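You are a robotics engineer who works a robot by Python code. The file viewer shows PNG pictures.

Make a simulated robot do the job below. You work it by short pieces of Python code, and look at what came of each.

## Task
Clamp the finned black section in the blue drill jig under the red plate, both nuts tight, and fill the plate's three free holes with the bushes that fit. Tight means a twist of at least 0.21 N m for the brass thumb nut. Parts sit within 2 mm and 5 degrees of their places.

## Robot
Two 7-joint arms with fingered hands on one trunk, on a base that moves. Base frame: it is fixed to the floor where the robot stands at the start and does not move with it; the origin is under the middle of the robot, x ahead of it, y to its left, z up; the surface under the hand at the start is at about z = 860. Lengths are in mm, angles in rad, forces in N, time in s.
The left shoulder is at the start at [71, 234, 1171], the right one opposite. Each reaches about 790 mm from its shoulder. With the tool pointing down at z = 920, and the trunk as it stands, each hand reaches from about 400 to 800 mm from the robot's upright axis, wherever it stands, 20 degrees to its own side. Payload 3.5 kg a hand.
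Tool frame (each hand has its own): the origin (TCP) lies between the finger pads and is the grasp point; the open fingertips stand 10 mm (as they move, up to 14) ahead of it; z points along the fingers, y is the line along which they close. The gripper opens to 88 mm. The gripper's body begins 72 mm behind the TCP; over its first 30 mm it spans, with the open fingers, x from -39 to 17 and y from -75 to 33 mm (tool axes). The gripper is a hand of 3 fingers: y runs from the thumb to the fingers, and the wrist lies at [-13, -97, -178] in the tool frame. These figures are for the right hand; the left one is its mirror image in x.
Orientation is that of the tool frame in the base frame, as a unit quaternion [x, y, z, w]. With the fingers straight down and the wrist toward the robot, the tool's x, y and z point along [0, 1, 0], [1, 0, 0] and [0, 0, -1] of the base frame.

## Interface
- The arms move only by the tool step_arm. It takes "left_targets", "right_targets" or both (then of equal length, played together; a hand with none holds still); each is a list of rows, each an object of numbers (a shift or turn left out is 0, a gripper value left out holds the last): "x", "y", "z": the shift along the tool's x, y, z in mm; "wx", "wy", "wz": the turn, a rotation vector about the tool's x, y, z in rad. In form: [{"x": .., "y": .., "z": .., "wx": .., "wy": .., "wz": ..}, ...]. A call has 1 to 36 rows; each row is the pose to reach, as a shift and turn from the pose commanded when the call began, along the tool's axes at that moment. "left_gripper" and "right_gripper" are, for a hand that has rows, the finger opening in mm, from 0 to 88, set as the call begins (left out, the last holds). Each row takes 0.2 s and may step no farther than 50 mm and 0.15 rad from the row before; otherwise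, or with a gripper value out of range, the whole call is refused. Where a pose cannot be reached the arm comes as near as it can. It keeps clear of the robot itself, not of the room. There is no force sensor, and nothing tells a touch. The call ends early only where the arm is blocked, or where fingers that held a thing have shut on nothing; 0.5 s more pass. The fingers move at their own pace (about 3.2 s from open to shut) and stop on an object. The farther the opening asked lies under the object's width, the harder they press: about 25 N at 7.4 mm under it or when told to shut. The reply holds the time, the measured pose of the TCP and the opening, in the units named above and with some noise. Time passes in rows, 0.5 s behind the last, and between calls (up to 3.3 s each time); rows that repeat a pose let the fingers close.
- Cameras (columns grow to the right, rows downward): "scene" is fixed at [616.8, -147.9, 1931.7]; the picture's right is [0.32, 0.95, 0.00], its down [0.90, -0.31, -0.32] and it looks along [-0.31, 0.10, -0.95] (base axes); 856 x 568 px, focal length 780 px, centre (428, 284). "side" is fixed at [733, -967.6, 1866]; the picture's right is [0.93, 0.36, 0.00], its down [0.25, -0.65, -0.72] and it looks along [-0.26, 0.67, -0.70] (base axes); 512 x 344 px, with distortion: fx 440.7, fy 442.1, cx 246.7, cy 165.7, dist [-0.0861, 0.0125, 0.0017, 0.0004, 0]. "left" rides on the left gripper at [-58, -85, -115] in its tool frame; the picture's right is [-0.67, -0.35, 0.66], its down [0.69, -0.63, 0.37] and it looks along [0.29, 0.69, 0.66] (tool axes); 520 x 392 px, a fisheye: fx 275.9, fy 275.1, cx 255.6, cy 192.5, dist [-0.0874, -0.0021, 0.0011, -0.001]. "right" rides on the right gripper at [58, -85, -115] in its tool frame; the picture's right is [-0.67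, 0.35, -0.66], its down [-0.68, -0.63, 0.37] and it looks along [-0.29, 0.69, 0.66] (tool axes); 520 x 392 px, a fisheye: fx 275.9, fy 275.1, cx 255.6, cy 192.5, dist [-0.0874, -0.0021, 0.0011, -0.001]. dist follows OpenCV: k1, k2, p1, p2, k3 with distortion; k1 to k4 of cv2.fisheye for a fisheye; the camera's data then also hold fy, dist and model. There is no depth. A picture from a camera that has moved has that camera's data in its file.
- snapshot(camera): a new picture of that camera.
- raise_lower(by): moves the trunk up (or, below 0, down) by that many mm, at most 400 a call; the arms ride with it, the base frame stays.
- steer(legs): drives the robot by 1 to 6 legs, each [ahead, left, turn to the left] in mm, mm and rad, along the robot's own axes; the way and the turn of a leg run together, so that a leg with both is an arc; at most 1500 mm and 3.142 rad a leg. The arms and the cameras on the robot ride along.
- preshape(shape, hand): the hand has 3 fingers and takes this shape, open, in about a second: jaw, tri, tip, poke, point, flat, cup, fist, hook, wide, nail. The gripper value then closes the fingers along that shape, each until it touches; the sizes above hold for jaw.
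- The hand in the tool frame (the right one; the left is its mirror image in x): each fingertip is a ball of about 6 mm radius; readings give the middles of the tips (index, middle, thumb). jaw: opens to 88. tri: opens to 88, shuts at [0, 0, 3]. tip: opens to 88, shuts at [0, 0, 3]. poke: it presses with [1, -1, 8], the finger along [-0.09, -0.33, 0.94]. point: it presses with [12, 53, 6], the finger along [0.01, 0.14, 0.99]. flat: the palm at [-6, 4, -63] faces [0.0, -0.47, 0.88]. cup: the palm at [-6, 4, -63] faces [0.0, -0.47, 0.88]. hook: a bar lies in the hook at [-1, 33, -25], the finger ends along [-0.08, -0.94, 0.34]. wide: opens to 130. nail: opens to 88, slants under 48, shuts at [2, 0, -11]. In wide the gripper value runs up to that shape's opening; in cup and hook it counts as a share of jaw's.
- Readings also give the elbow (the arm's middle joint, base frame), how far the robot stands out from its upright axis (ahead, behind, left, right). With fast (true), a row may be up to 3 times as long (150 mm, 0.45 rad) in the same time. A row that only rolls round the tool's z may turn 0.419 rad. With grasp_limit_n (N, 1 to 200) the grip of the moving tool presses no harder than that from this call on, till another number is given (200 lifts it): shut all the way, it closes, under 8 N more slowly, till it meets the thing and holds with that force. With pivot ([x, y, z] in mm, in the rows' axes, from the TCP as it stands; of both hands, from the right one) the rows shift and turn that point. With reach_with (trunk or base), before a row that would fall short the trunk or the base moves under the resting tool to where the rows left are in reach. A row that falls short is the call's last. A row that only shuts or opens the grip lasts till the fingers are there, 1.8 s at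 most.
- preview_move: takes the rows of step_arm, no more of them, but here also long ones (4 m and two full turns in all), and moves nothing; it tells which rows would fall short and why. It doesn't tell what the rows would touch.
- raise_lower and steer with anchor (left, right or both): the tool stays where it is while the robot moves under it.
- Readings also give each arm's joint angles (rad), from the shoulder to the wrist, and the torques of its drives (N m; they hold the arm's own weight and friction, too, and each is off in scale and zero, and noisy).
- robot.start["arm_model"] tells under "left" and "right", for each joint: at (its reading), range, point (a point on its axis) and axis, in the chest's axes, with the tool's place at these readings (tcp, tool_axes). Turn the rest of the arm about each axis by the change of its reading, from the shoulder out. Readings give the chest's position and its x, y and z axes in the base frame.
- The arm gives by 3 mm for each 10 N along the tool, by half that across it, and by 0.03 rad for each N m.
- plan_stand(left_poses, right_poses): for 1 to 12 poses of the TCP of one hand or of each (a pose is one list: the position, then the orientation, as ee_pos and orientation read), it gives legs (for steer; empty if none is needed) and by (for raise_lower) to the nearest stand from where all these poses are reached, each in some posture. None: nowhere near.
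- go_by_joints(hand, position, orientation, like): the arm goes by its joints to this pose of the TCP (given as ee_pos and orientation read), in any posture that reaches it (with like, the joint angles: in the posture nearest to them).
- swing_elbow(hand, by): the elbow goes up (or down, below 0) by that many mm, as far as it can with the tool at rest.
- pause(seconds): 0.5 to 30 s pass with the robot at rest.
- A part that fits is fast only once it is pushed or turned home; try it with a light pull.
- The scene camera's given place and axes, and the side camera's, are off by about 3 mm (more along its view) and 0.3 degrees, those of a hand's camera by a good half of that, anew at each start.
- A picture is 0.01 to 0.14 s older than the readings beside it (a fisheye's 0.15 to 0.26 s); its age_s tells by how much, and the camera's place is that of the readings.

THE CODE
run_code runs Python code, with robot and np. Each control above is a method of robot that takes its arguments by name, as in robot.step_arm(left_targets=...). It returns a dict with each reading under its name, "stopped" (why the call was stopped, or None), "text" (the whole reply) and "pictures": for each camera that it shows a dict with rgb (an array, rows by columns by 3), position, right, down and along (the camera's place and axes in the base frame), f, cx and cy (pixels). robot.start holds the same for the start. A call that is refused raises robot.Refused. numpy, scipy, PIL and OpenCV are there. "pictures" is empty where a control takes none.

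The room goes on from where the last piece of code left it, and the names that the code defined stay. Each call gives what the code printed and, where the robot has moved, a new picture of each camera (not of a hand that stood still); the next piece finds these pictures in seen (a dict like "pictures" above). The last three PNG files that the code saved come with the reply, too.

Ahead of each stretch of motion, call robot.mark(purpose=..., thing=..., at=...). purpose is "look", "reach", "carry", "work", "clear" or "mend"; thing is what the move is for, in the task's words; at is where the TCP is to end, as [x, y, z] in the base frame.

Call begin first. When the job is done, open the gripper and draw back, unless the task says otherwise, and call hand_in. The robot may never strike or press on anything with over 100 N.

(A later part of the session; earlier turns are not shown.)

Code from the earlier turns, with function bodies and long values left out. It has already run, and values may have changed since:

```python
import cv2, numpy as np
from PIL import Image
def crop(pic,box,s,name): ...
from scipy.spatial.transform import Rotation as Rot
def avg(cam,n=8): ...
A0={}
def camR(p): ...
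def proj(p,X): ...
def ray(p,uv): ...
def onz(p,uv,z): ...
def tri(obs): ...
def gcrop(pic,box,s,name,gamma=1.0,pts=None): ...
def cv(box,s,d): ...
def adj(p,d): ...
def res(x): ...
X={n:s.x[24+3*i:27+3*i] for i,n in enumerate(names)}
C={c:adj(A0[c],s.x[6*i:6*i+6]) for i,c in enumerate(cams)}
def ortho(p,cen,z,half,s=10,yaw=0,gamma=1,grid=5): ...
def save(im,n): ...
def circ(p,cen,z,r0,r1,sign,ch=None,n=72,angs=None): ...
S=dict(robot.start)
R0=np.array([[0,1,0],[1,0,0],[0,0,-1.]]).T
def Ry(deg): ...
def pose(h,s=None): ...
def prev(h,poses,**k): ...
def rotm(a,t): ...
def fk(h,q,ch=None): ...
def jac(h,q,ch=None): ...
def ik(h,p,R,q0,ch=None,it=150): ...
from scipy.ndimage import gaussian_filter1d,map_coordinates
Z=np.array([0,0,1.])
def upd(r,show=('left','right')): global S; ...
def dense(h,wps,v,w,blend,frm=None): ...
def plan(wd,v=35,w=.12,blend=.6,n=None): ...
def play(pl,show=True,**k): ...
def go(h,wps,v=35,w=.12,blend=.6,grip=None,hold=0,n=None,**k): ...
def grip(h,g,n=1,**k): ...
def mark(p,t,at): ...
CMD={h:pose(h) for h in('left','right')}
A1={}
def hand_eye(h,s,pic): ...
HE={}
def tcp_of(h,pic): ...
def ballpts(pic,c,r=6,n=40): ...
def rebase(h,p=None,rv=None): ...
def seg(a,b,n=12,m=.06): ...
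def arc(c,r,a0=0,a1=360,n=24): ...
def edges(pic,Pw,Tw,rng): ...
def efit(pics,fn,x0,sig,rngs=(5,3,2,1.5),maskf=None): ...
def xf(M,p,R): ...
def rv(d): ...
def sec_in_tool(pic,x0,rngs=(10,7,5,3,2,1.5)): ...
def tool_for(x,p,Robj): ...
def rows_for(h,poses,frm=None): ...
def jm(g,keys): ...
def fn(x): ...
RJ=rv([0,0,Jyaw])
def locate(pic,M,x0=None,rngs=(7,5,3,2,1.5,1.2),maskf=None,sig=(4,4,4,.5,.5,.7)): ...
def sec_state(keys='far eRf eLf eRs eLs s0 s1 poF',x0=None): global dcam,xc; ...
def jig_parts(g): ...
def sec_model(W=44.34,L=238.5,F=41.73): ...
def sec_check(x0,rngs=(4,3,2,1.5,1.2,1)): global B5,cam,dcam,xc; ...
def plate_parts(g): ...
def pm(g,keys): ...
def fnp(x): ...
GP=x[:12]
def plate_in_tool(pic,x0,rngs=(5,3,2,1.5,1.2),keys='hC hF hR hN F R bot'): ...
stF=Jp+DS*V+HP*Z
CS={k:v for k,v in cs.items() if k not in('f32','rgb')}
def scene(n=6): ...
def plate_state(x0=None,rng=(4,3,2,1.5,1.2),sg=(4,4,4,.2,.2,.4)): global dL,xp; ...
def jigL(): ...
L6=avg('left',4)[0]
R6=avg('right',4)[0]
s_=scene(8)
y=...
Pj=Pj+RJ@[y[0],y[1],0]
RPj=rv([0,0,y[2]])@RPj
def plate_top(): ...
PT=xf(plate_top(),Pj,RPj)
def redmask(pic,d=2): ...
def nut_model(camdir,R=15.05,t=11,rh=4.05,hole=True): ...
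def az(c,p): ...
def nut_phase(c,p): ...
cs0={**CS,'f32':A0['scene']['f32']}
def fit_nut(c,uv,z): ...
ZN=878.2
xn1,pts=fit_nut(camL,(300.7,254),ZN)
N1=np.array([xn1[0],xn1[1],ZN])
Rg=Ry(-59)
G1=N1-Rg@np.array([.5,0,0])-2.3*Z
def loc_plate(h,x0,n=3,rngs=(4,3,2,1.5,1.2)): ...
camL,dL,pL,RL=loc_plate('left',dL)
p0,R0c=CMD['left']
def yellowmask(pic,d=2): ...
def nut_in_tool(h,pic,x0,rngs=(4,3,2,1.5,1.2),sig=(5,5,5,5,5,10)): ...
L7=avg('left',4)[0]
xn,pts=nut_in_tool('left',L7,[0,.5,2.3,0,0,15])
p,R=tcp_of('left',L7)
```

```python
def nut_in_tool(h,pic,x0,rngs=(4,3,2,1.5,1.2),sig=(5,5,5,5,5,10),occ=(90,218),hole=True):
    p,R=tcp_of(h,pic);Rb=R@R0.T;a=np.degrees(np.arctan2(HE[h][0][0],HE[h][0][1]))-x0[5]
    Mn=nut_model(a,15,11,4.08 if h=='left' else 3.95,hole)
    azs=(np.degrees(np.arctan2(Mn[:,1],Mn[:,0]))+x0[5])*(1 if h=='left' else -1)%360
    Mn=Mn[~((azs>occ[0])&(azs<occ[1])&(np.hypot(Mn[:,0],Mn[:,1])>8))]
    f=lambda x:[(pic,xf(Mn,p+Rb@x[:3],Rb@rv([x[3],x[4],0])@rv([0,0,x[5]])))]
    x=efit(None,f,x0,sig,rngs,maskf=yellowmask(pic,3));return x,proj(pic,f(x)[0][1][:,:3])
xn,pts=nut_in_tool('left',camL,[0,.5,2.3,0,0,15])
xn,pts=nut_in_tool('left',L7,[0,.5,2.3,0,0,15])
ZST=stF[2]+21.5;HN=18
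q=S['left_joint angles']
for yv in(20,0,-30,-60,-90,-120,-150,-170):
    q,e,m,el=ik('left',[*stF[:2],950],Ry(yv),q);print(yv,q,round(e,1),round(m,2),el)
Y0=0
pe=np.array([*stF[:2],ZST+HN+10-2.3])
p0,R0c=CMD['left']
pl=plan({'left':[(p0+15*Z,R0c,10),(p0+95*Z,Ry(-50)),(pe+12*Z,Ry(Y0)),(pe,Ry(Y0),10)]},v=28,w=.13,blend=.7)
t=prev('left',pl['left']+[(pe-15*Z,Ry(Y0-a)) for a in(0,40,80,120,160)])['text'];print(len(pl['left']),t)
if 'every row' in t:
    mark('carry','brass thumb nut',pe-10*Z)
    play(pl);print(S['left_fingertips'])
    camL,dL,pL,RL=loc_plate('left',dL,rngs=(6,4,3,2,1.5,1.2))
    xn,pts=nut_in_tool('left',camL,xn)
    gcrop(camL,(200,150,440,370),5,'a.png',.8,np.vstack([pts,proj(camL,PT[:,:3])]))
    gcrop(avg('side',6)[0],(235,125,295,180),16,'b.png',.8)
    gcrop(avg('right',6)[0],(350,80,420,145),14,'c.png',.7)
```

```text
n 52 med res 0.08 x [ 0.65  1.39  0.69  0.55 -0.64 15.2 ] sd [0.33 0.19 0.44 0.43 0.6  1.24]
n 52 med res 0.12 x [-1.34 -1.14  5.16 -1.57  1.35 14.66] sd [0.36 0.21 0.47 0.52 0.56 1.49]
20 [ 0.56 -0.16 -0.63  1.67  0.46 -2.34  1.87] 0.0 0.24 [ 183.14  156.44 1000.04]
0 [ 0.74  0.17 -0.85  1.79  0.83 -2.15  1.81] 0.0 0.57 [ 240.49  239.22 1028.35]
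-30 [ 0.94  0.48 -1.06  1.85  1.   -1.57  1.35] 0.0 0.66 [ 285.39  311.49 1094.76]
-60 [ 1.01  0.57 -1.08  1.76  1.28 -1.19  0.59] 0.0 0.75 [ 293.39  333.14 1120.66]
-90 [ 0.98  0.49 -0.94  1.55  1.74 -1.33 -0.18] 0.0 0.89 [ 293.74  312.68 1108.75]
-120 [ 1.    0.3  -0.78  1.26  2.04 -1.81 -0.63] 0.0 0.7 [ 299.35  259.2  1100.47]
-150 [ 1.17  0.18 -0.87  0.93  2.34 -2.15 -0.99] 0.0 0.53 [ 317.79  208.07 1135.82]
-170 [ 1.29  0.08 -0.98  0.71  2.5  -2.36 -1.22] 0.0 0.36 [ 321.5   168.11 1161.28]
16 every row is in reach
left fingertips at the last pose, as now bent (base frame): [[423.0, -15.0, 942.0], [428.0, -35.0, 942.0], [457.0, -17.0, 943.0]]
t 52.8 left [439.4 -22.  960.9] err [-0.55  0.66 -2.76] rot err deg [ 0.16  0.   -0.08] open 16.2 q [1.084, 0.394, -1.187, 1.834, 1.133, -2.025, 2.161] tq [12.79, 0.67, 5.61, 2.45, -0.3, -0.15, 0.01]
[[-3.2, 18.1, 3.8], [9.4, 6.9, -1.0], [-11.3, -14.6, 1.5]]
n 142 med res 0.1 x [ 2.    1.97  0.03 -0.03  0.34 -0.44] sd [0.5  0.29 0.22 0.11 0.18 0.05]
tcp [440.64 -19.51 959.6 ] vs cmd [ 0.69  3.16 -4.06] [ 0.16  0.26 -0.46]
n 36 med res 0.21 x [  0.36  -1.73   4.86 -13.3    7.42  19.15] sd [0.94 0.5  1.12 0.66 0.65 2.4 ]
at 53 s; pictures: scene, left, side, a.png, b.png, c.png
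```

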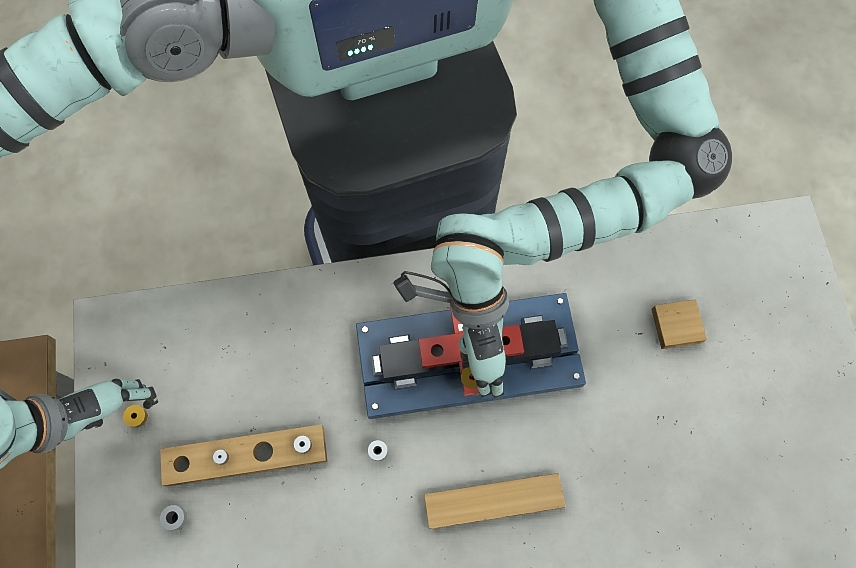

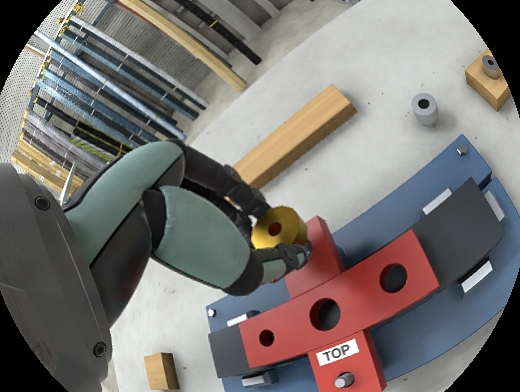

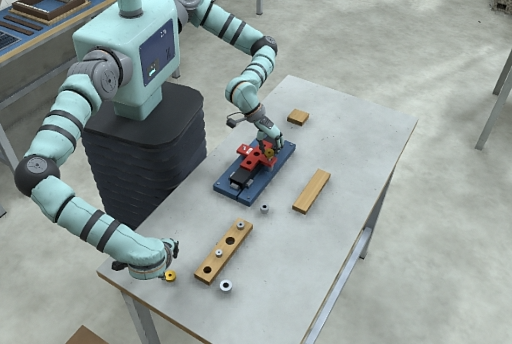

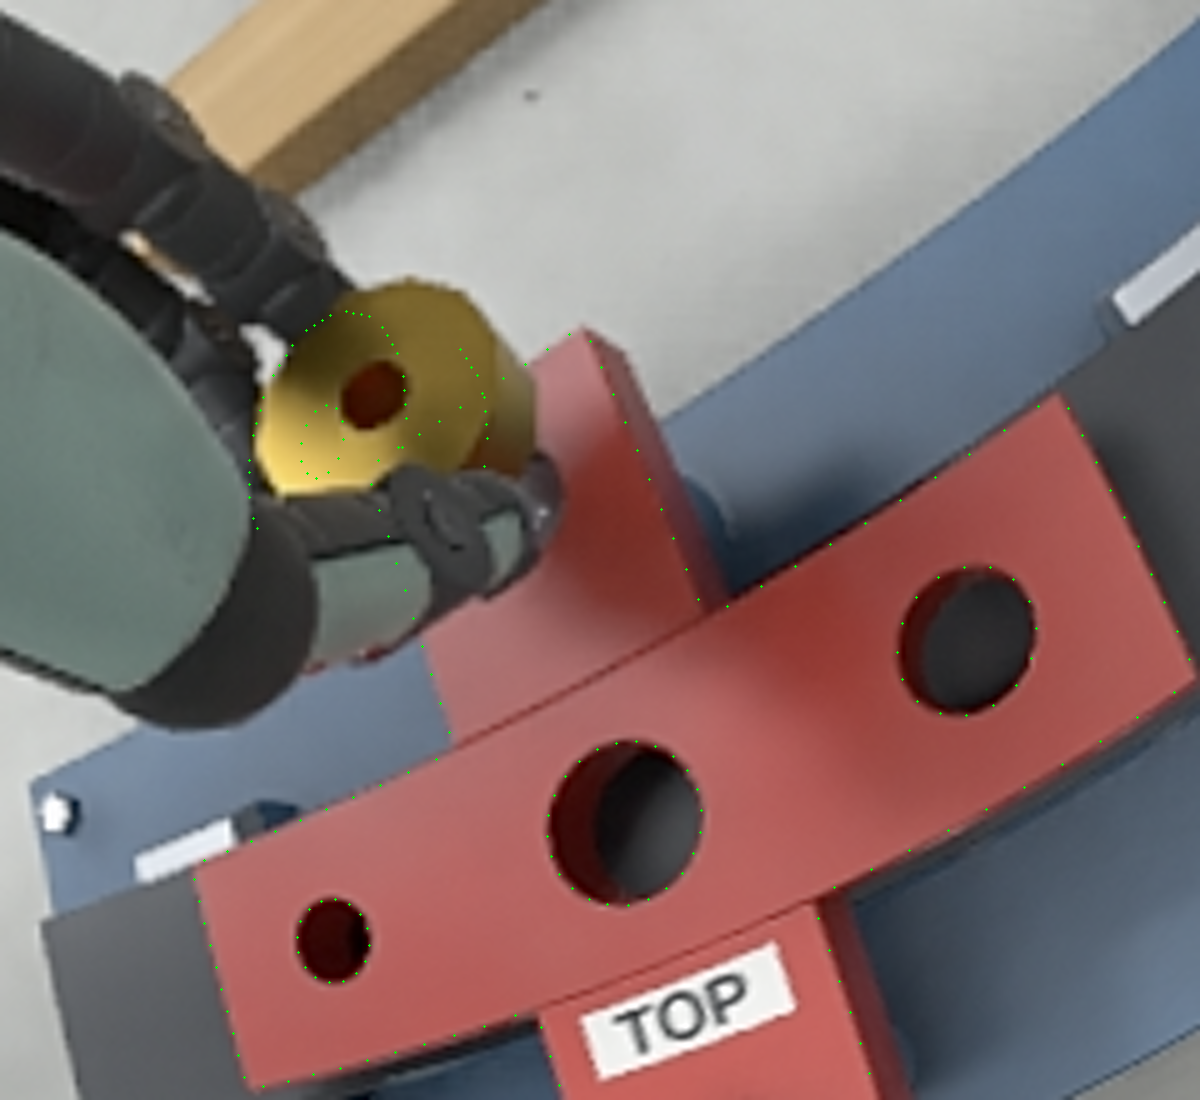

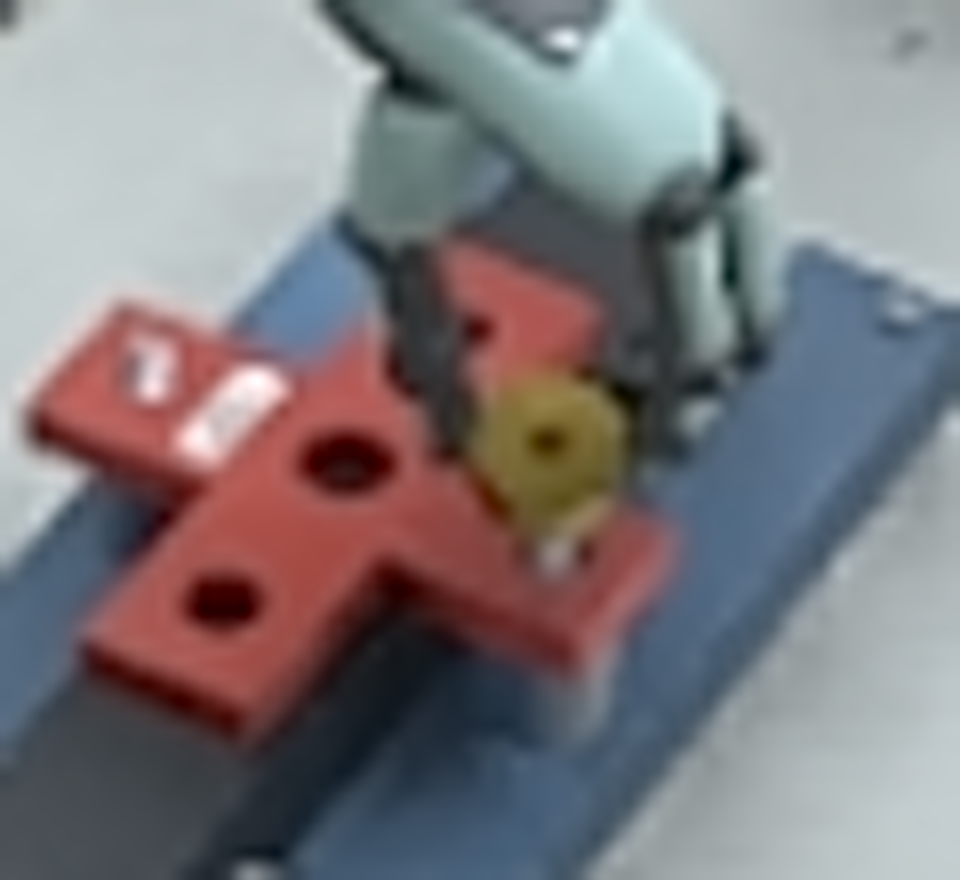

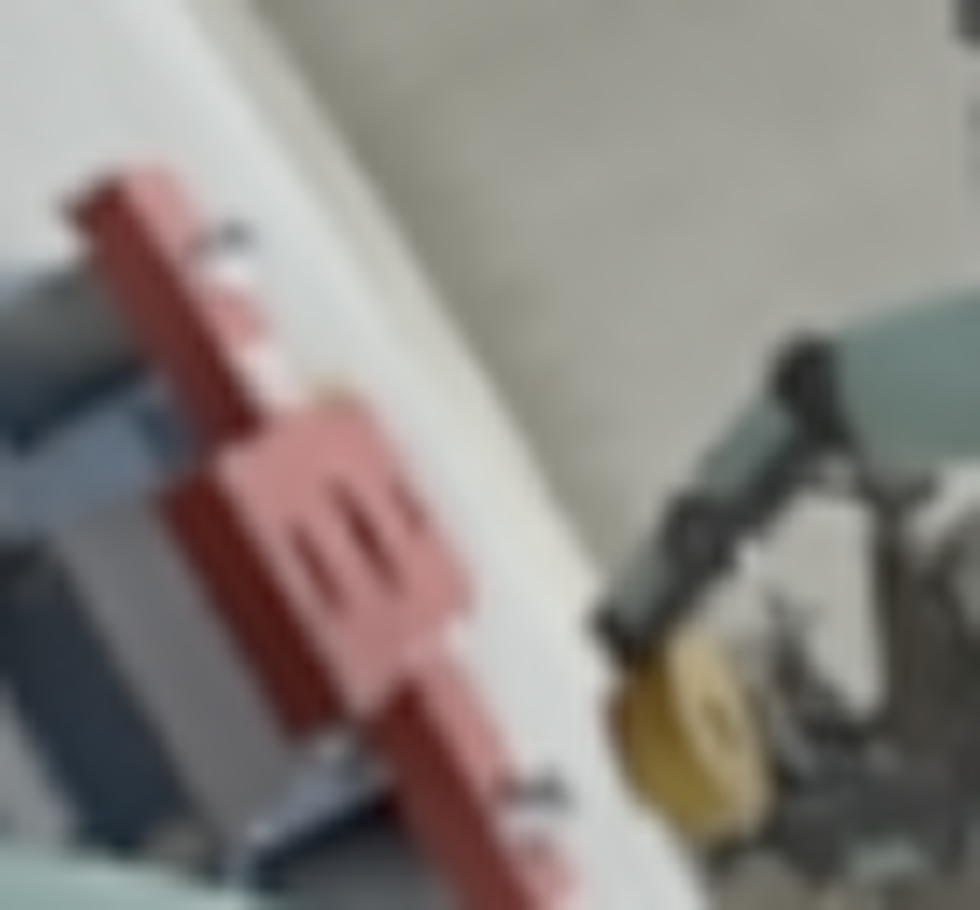

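```python
camL,dL,pL,RL=loc_plate('left',dL)
best=None
for ph in(0,10,20):
    xn,pts=nut_in_tool('left',camL,[0,-9,4,20,0,ph],rngs=(6,4,3,2,1.5,1.2),sig=(5,5,5,15,15,15),occ=(95,215))
s_=scene()
Rb=RL@R0.T;Mw=xf(nut_model(None,15),pL+Rb@xn[:3],Rb@rv([xn[3],xn[4],0])@rv([0,0,xn[5]]))
gcrop(camL,(220,170,340,300),8,'a.png',.8,np.vstack([pts]+[ballpts(camL,pL+RL@np.array(t)) for t in S['left_fingertips']]))
gcrop(s_,(445,350,515,410),14,'b.png',.8,proj(s_,Mw[:,:3]))
sd={**C['side'],'f32':avg('side',6)[0]['f32']}
gcrop(sd,(235,125,295,180),16,'c.png',.8,np.vstack([proj(sd,Mw[:,:3]),proj(sd,PT[:,:3])]))
```

```text
n 142 med res 0.1 x [ 2.14  1.92  0.04 -0.02  0.39 -0.44] sd [0.43 0.28 0.22 0.11 0.16 0.05]
tcp [440.67 -19.52 959.54] vs cmd [ 0.72  3.15 -4.11] [ 0.17  0.32 -0.46]
n 50 med res 0.1 x [  0.59  -9.51   4.28  13.12   4.68 -10.12] sd [0.32 0.16 0.43 0.55 0.58 1.47]
n 51 med res 0.1 x [ 0.36 -9.63  4.6  12.95  4.99 19.04] sd [0.27 0.14 0.35 0.42 0.73 1.31]
n 53 med res 0.11 x [ 0.42 -9.6   4.53 12.9   4.98 19.4 ] sd [0.28 0.15 0.38 0.43 0.67 1.34]
at 53 s; pictures: a.png, b.png, c.png
```

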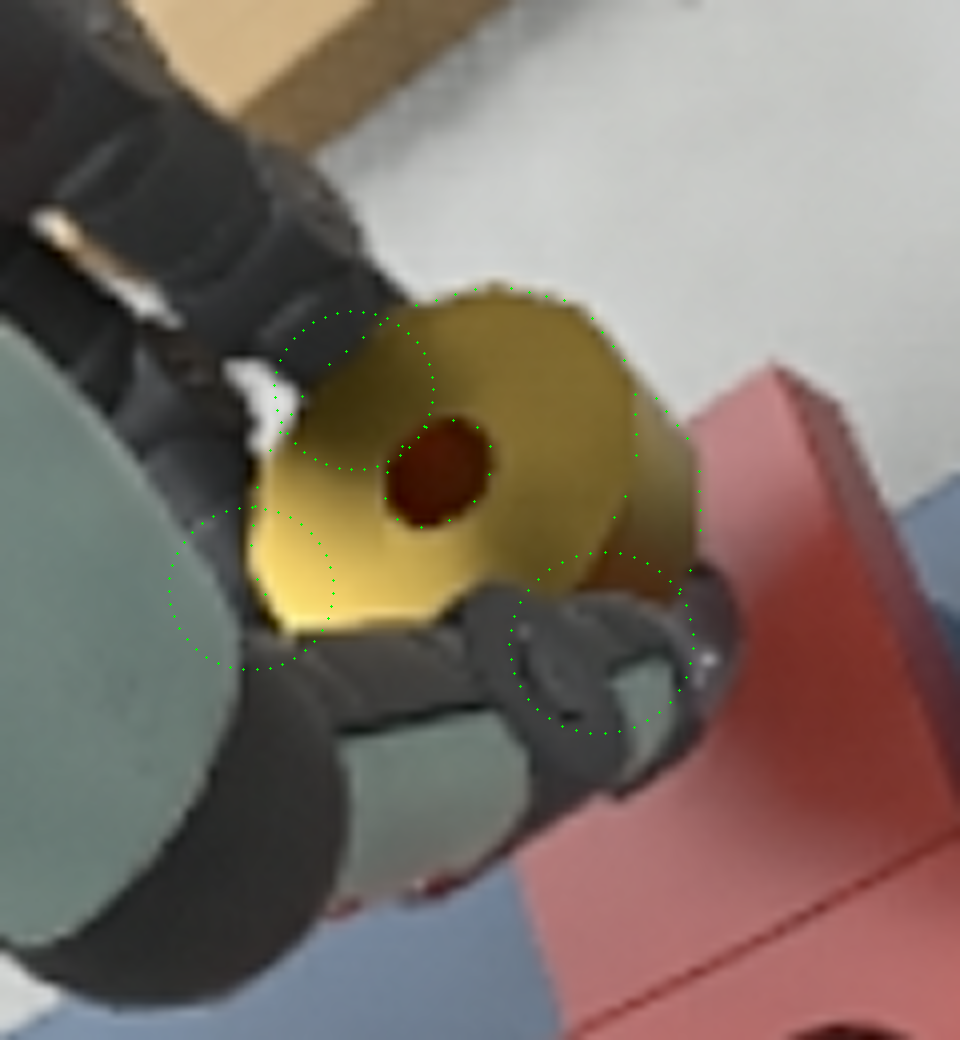

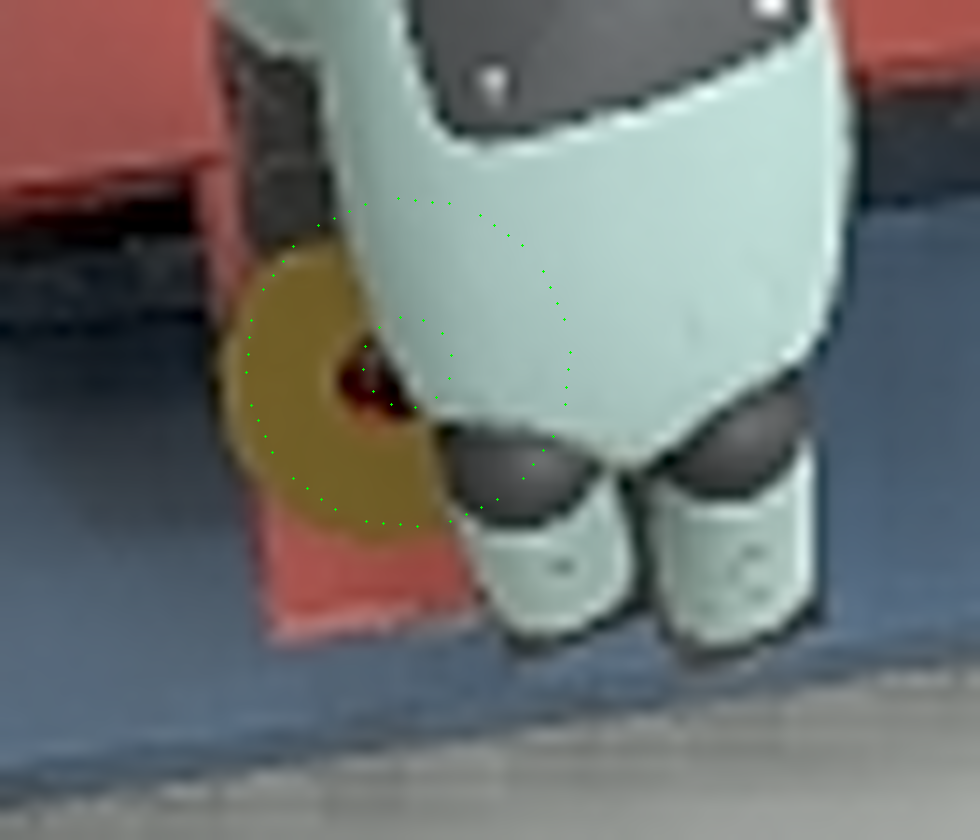

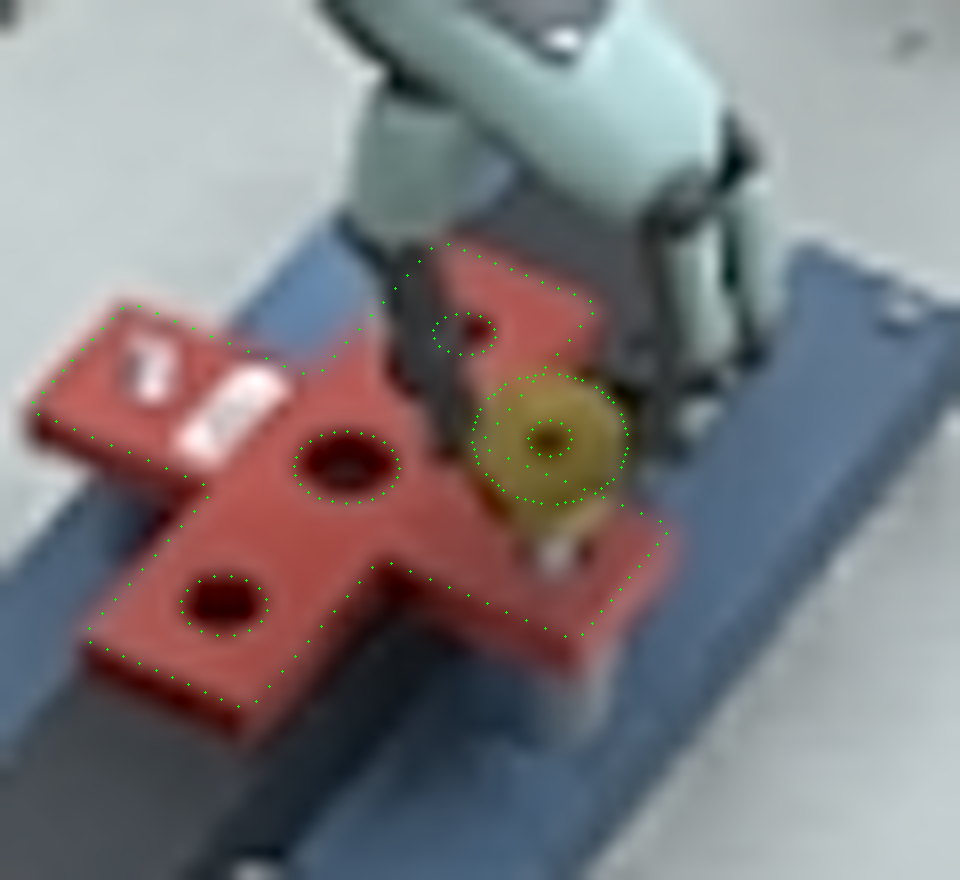

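```python
def plate_vis(c,holes='hC hN hF'):
    w,lb,le,db,de,t,rC,rN,rF,rR,rL,we=GP
    cs=[(we,w),(lb,w),(lb,-w),(we,-w),(we,-le),(-we,-le),(-we,-w),(-lb,-w),(-lb,w),(-we,w),(-we,le),(we,le),(we,w)]
    out=[]
    for a,b in zip(cs[:-1],cs[1:]):
        M=xf(seg((*a,0),(*b,0),10,.12),Pj,RPj);nrm=np.cross(Z,M[0,3:])
        facing=(c['position']-M[0,:3])@nrm>0
        if facing:
            u0=proj(c,M[:,:3]);tt=proj(c,M[:,:3]+M[:,3:])-u0;tt/=np.linalg.norm(tt,axis=1)[:,None];d=proj(c,M[:,:3]-t*Z)-u0
            wd=np.abs(d[:,0]*tt[:,1]-d[:,1]*tt[:,0]);M=M[wd>7]
        out.append(M)
    if holes: out.append(xf(pm(GP,holes),Pj,RPj))
    return np.vstack(out)
def handmask(h,pic):
    rm=redmask(pic);poly=np.array([(0,150),(170,130),(250,175),(305,205),(325,260),(315,300),(240,322),(130,340),(100,392),(0,392)],np.float32)
    if h=='right':poly[:,0]=511-poly[:,0]
    return lambda uv:rm(uv)&np.array([cv2.pointPolygonTest(poly,(float(a),float(b)),False)<0 for a,b in uv])
def loc_plate(h,x0,n=3,rngs=(4,3,2,1.5,1.2),holes='hC hN hF',pic=None):
    pic=pic or avg(h,n)[0];M=plate_vis(pic,holes)
    c,d=locate(pic,M,x0,rngs,maskf=handmask(h,pic),sig=(4,4,4,.3,.3,.3))
    c['pts']=proj(c,M[:,:3]);c['pts']=c['pts'][handmask(h,pic)(c['pts'])]
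    p,R=tcp_of(h,c);print('tcp',p,'vs cmd',p-CMD[h][0],np.degrees(Rot.from_matrix(R@CMD[h][1].T).as_rotvec()))
    return c,d,p,R
camL,dL,pL,RL=loc_plate('left',[2,0,2,0,0,0])
def nut_world(h,c,xn,s_=None,sarc=None,shole=False,occ=(90,218)):
    p,R=tcp_of(h,c);Rb=R@R0.T;Rn=Rb@rv([xn[3],xn[4],0])@rv([0,0,xn[5]]);pn=p+Rb@xn[:3]
    if s_ is None: return pn,Rn
    a=np.degrees(np.arctan2(HE[h][0][0],HE[h][0][1]))-xn[5]
    def models(dr):
        Mn=nut_model(a,15+dr,11,4.08 if h=='left' else 3.95)
        azs=(np.degrees(np.arctan2(Mn[:,1],Mn[:,0]))+xn[5])*(1 if h=='left' else -1)%360
        return Mn[~((azs>occ[0])&(azs<occ[1])&(np.hypot(Mn[:,0],Mn[:,1])>8))]
    Ms=nut_model(None,15,hole=shole);W=Ms[:,:3]@Rn.T;azs=np.degrees(np.arctan2(W[:,1],W[:,0]))
    Ms=Ms[((azs-sarc[0])%360<(sarc[1]-sarc[0]))|(np.hypot(Ms[:,0],Ms[:,1])<8)]
    f=lambda x:[(c,xf(models(x[6]),pn+x[:3],rv(x[3:6])@Rn)),(s_,xf(Ms,pn+x[:3],rv(x[3:6])@Rn))]
    x=efit(None,f,np.zeros(7),[4,4,4,5,5,5,.3],(3,2,1.5,1.2))
    F_=f(x);c['npts']=proj(c,F_[0][1][:,:3]);s_['npts']=proj(s_,F_[1][1][:,:3])
    return pn+x[:3],rv(x[3:6])@Rn
pn,Rn=nut_world('left',camL,xn,s_,(-150,-5))
print(pn-[*stF[:2],ZST],Rn[:,2],R0@RL.T@(pn-pL))
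gcrop(camL,(200,150,440,392),4,'a.png',.8,np.vstack([camL['pts'],camL['npts']]))
gcrop(s_,(445,350,515,410),14,'b.png',.8,s_['npts'])
```

```text
n 83 med res 0.1 x [ 1.61  2.01 -0.17 -0.03  0.18 -0.4 ] sd [0.61 0.37 0.35 0.15 0.22 0.07]
tcp [440.52 -19.4  959.63] vs cmd [ 0.57  3.26 -4.02] [ 0.16  0.11 -0.43]
n 67 med res 0.14 x [-0.52 -0.35  0.71  0.03  0.19  0.51 -0.13] sd [0.27 0.16 0.35 0.45 0.73 1.28 0.08]
[ 0.42 -6.71 26.89] [ 0.09 -0.23  0.97] [-0.09 -9.95  5.24]
at 53 s; pictures: a.png, b.png
```

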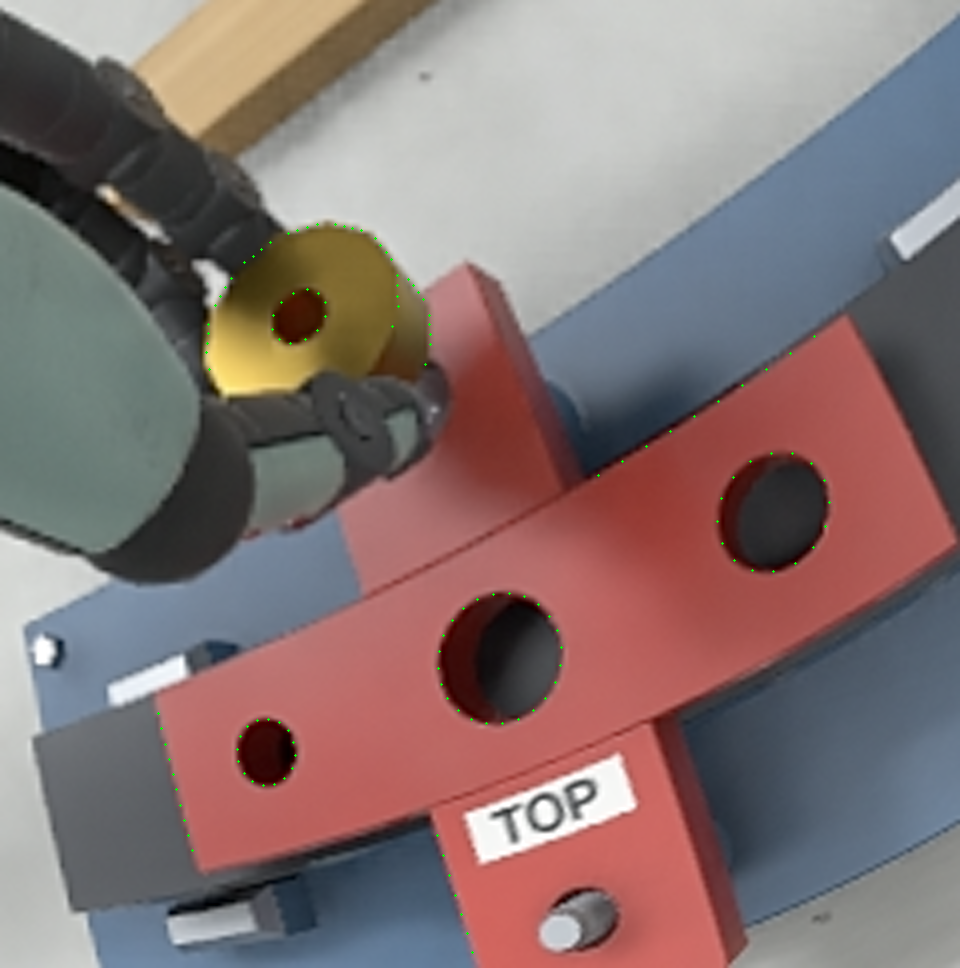

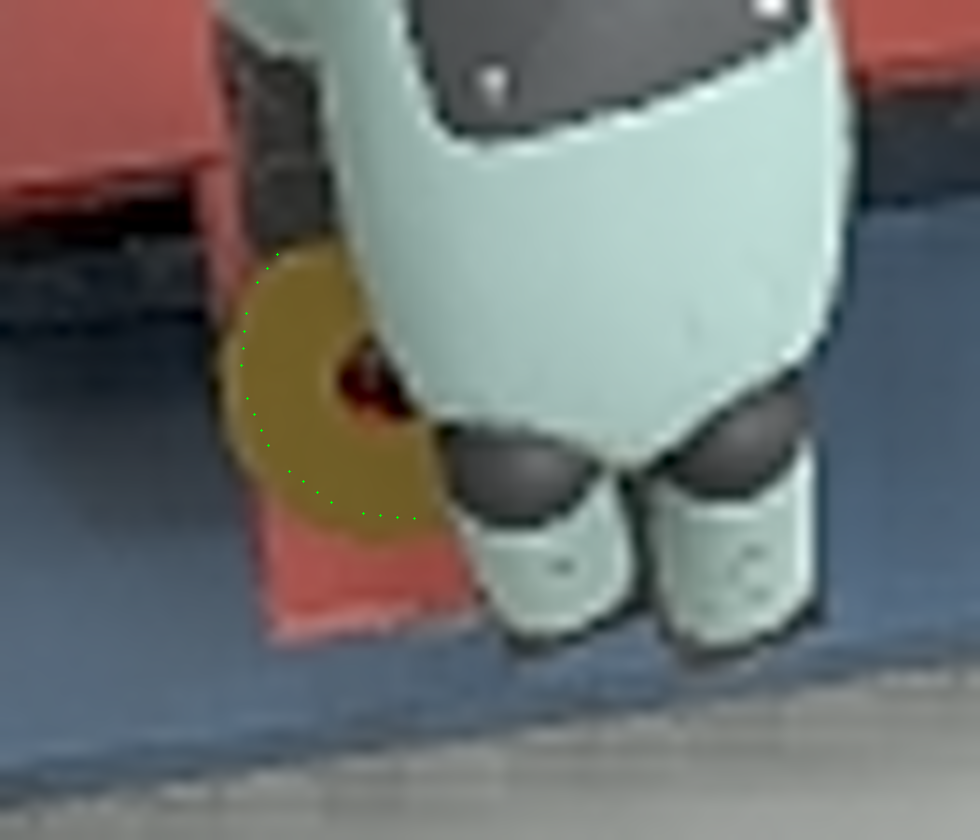

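```python
print(camL['age_s'])
r=robot.pause(seconds=.5);upd(r,['left']);print(S['left_fingertips'])
camL,dL,pL,RL=loc_plate('left',[2,0,2,0,0,0])
xn,pts=nut_in_tool('left',camL,xn,rngs=(6,4,3,2,1.5,1.2),sig=(5,5,5,15,15,15),occ=(95,215))
s_=scene()
pn,Rn=nut_world('left',camL,xn,s_,(-150,-5))
print(pn-[*stF[:2],ZST],Rn[:,2],R0@RL.T@(pn-pL))
gcrop(camL,(200,150,440,392),4,'a.png',.8,np.vstack([camL['pts'],camL['npts']]))
gcrop(s_,(445,350,515,410),14,'b.png',.8,s_['npts'])
```

```text
0.231
t 53.3 left [439.4 -21.8 961. ] err [-0.55  0.86 -2.66] rot err deg [0.16 0.   0.  ] open 16.6 q [1.084, 0.394, -1.187, 1.834, 1.133, -2.026, 2.161] tq [12.44, 1.15, 5.41, 2.66, -0.35, -0.11, -0.01]
[[-6.5, 17.9, 3.6], [8.5, 11.1, 2.3], [-2.1, -14.3, 2.5]]
n 83 med res 0.1 x [ 2.18  0.15 -0.3   0.09  0.16  0.1 ] sd [0.6  0.38 0.35 0.15 0.21 0.08]
tcp [440.64 -20.15 959.88] vs cmd [ 0.69  2.52 -3.78] [0.28 0.07 0.1 ]
n 51 med res 0.1 x [  0.49 -10.41   3.97  14.07   4.35  18.93] sd [0.27 0.14 0.36 0.45 0.56 1.29]
n 70 med res 0.11 x [-0.36 -0.11  0.41 -0.22 -0.1   0.22 -0.03] sd [0.19 0.12 0.25 0.46 0.63 1.2  0.06]
[ 0.84 -8.02 26.25] [ 0.08 -0.24  0.97] [  0.13 -10.52   4.38]
at 53 s; pictures: scene, side, a.png, b.png
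```

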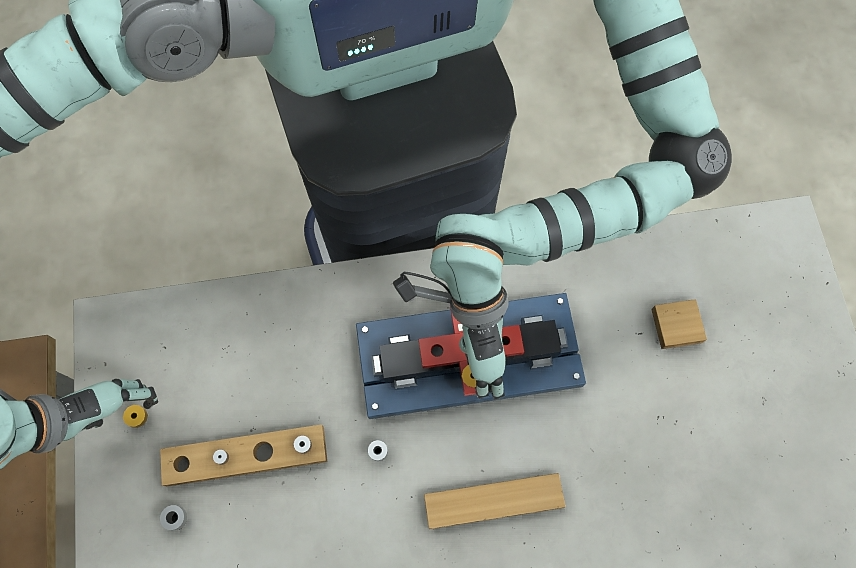

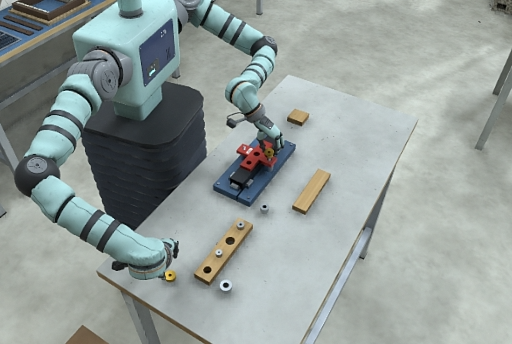

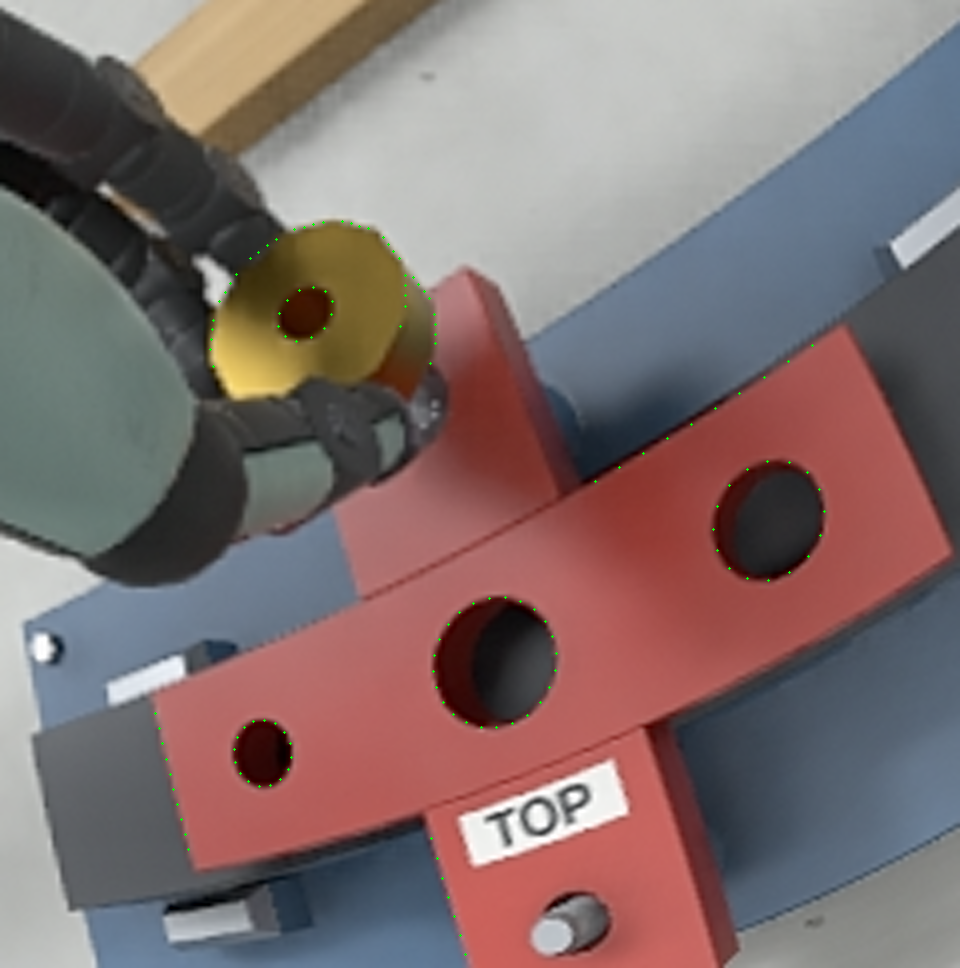

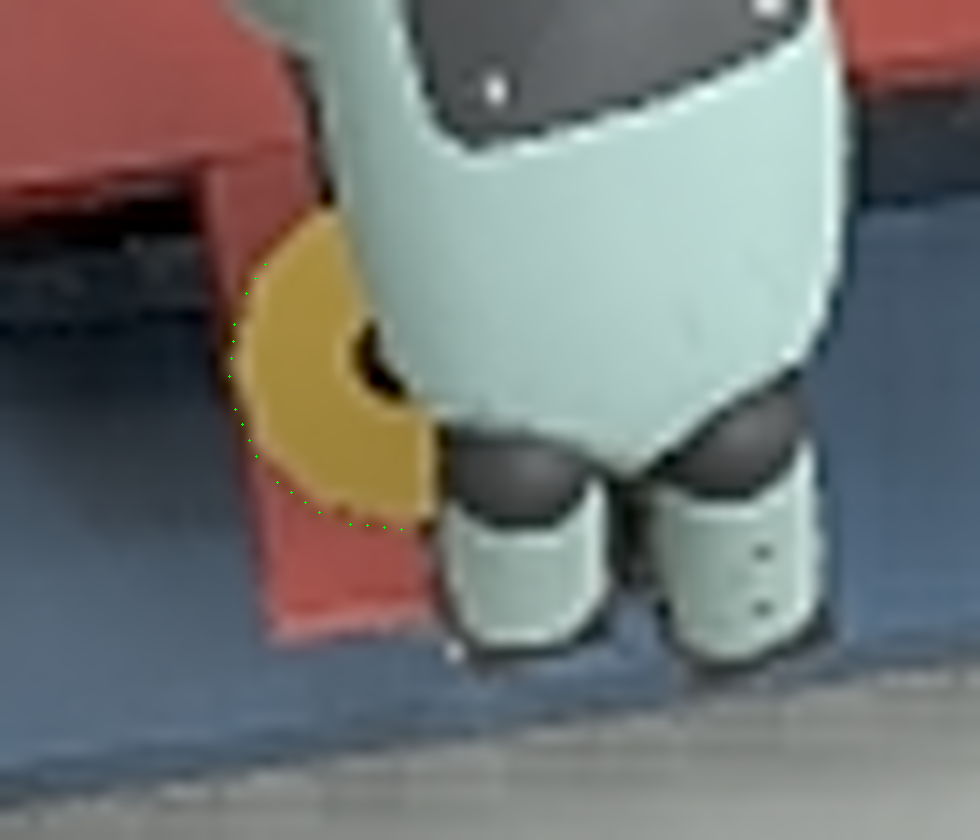

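```python
mark('mend','brass thumb nut',CMD['left'][0])
play({'left':[CMD['left']]*2},grasp_limit_n=8);print(S['left_fingertips'])
La=avg('left',2)[0];sa=scene(3)
r=robot.pause(seconds=.5);upd(r,['left']);print(S['left_fingertips'])
Lb=avg('left',2)[0];sb=scene(3)
def cat(pics,box,s,name,g=.8):
    ims=[]
    for p_ in pics: gcrop(p_,box,s,'t.png',g);ims.append(np.array(Image.open('t.png')))
    import os;os.remove('t.png');save(np.hstack(ims),name)
cat([La,Lb],(220,170,340,310),6,'a.png');cat([sa,sb],(445,350,515,410),10,'b.png')
```

```text
t 54.1 left [439.5 -21.9 961. ] err [-0.45  0.76 -2.66] rot err deg [0.16 0.   0.  ] open 19.5 q [1.084, 0.394, -1.187, 1.834, 1.133, -2.026, 2.161] tq [12.45, 1.03, 5.51, 2.72, -0.35, -0.14, 0.0]
[[-4.9, 15.8, 3.8], [8.7, 14.8, 3.3], [0.2, -17.6, 2.4]]
t 54.6 left [439.5 -21.9 961. ] err [-0.45  0.76 -2.66] rot err deg [0.16 0.   0.  ] open 20.1 q [1.084, 0.394, -1.187, 1.834, 1.133, -2.026, 2.161] tq [12.38, 0.97, 5.43, 2.77, -0.34, -0.14, -0.02]
[[-4.9, 15.8, 3.8], [8.4, 14.9, 1.2], [-0.4, -19.2, 2.8]]
at 55 s; pictures: scene, left, side, a.png, b.png
```

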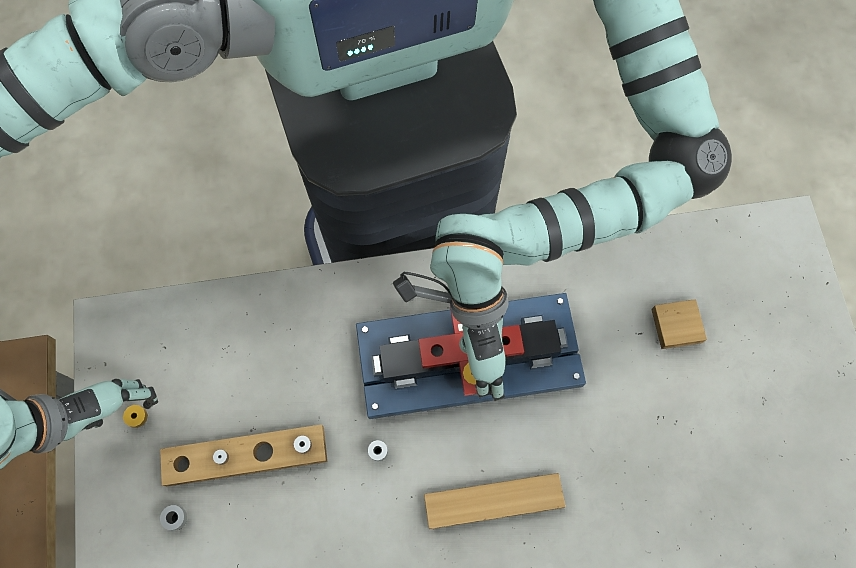

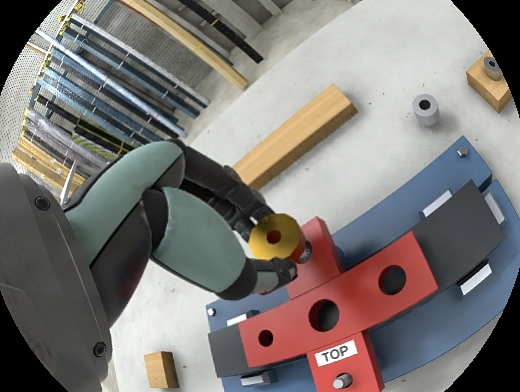

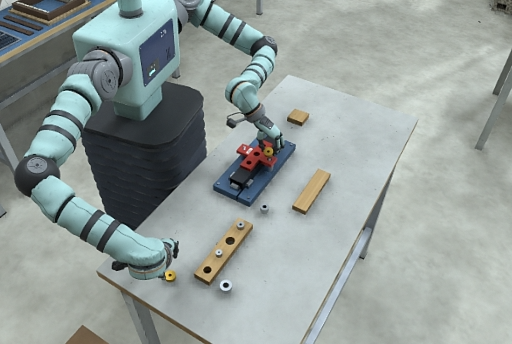

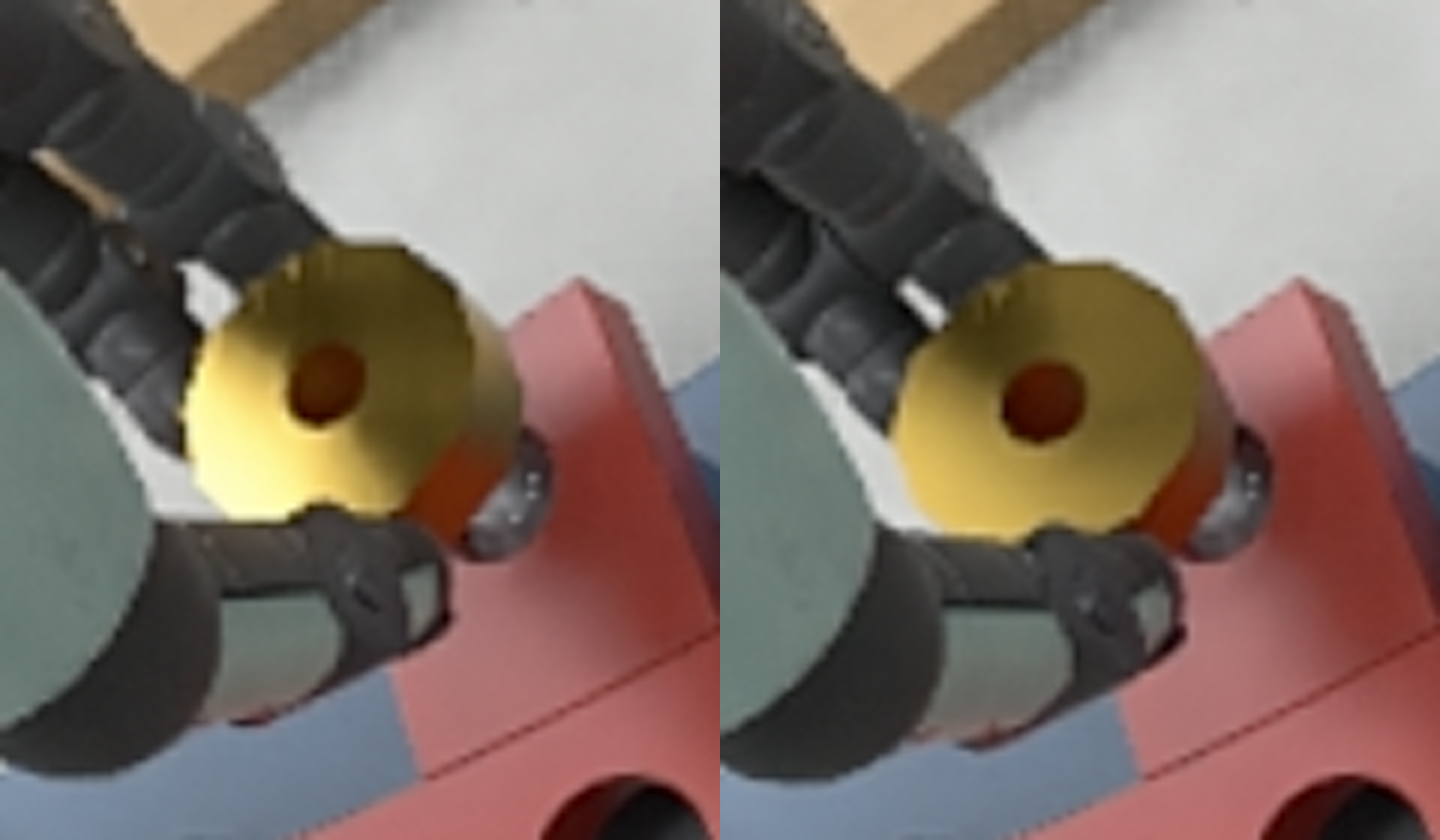

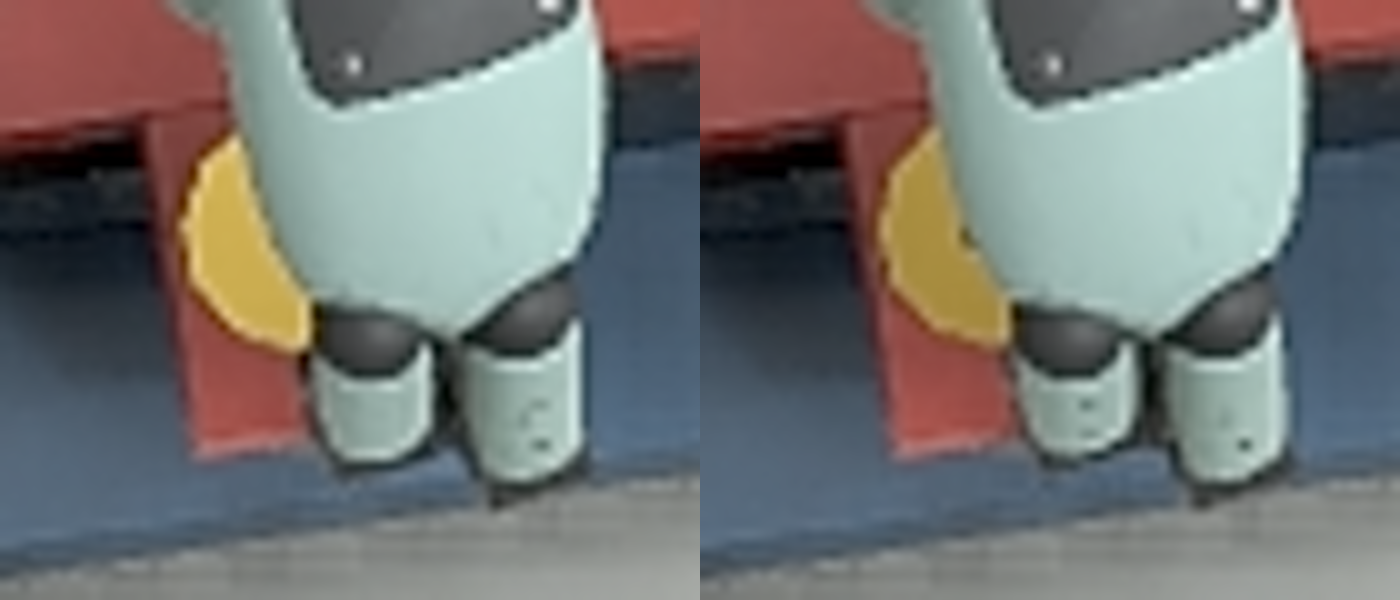

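```python
cA1=adj(A1['right'],np.array([1.2,-2.09,-1.66,0,0,0]))
print(tri([(CS,np.array([340+570/4,270+803/4])),(C['left'],np.array([230+800/4,100+399/4])),(cA1,np.array([20+474/4,80+821/4]))]))
print(tri([(CS,np.array([340+570/4,270+803/4])),(C['left'],np.array([230+800/4,100+399/4]))]))
camL,dL,pL,RL=loc_plate('left',dL)
xn,pts=nut_in_tool('left',La,[-1,-7,4,10,0,19],rngs=(6,4,3,2,1.5,1.2),sig=(5,5,5,15,15,15),occ=(95,215))
xn,pts=nut_in_tool('left',camL,xn,rngs=(6,4,3,2,1.5,1.2),sig=(5,5,5,15,15,15),occ=(95,215))
pn,Rn=nut_world('left',camL,xn,sb,(-150,-15))
print(pn-[*stF[:2],ZST],Rn[:,2],R0@RL.T@(pn-pL))
gcrop(camL,(220,170,340,310),7,'a.png',.8,np.vstack([camL['npts']]+[ballpts(camL,pL+RL@np.array(t)) for t in S['left_fingertips']]))
gcrop(avg('right',8)[0],(365,95,425,150),14,'c.png',.7)
```

```text
(array([547.5 , -49.7 , 862.71]), [array([0.4 , 0.13]), array([0.17, 0.3 ]), array([0.72, 0.19])])
(array([547.44, -49.93, 863.8 ]), [array([0.27, 0.07]), array([ 0.22, -0.05])])
n 83 med res 0.09 x [ 2.27  0.23 -0.13  0.09  0.23  0.1 ] sd [0.53 0.36 0.34 0.14 0.19 0.07]
tcp [440.68 -20.06 959.84] vs cmd [ 0.73  2.6  -3.81] [0.28 0.15 0.1 ]
n 52 med res 0.11 x [-1.4  -7.54  3.85 10.03 -0.77 31.59] sd [0.32 0.16 0.43 0.43 0.75 1.35]
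n 49 med res 0.1 x [-2.47 -6.56  3.51 18.17 -2.18 37.57] sd [0.3  0.18 0.41 0.58 0.8  1.47]
n 69 med res 0.1 x [-1.07 -0.73  1.5   0.36  0.42  0.46 -0.19] sd [0.13 0.1  0.19 0.51 0.73 1.27 0.06]
[-2.78 -4.71 26.87] [-0.02 -0.32  0.95] [-3.54 -7.28  5.01]
at 55 s; pictures: a.png, c.png
```

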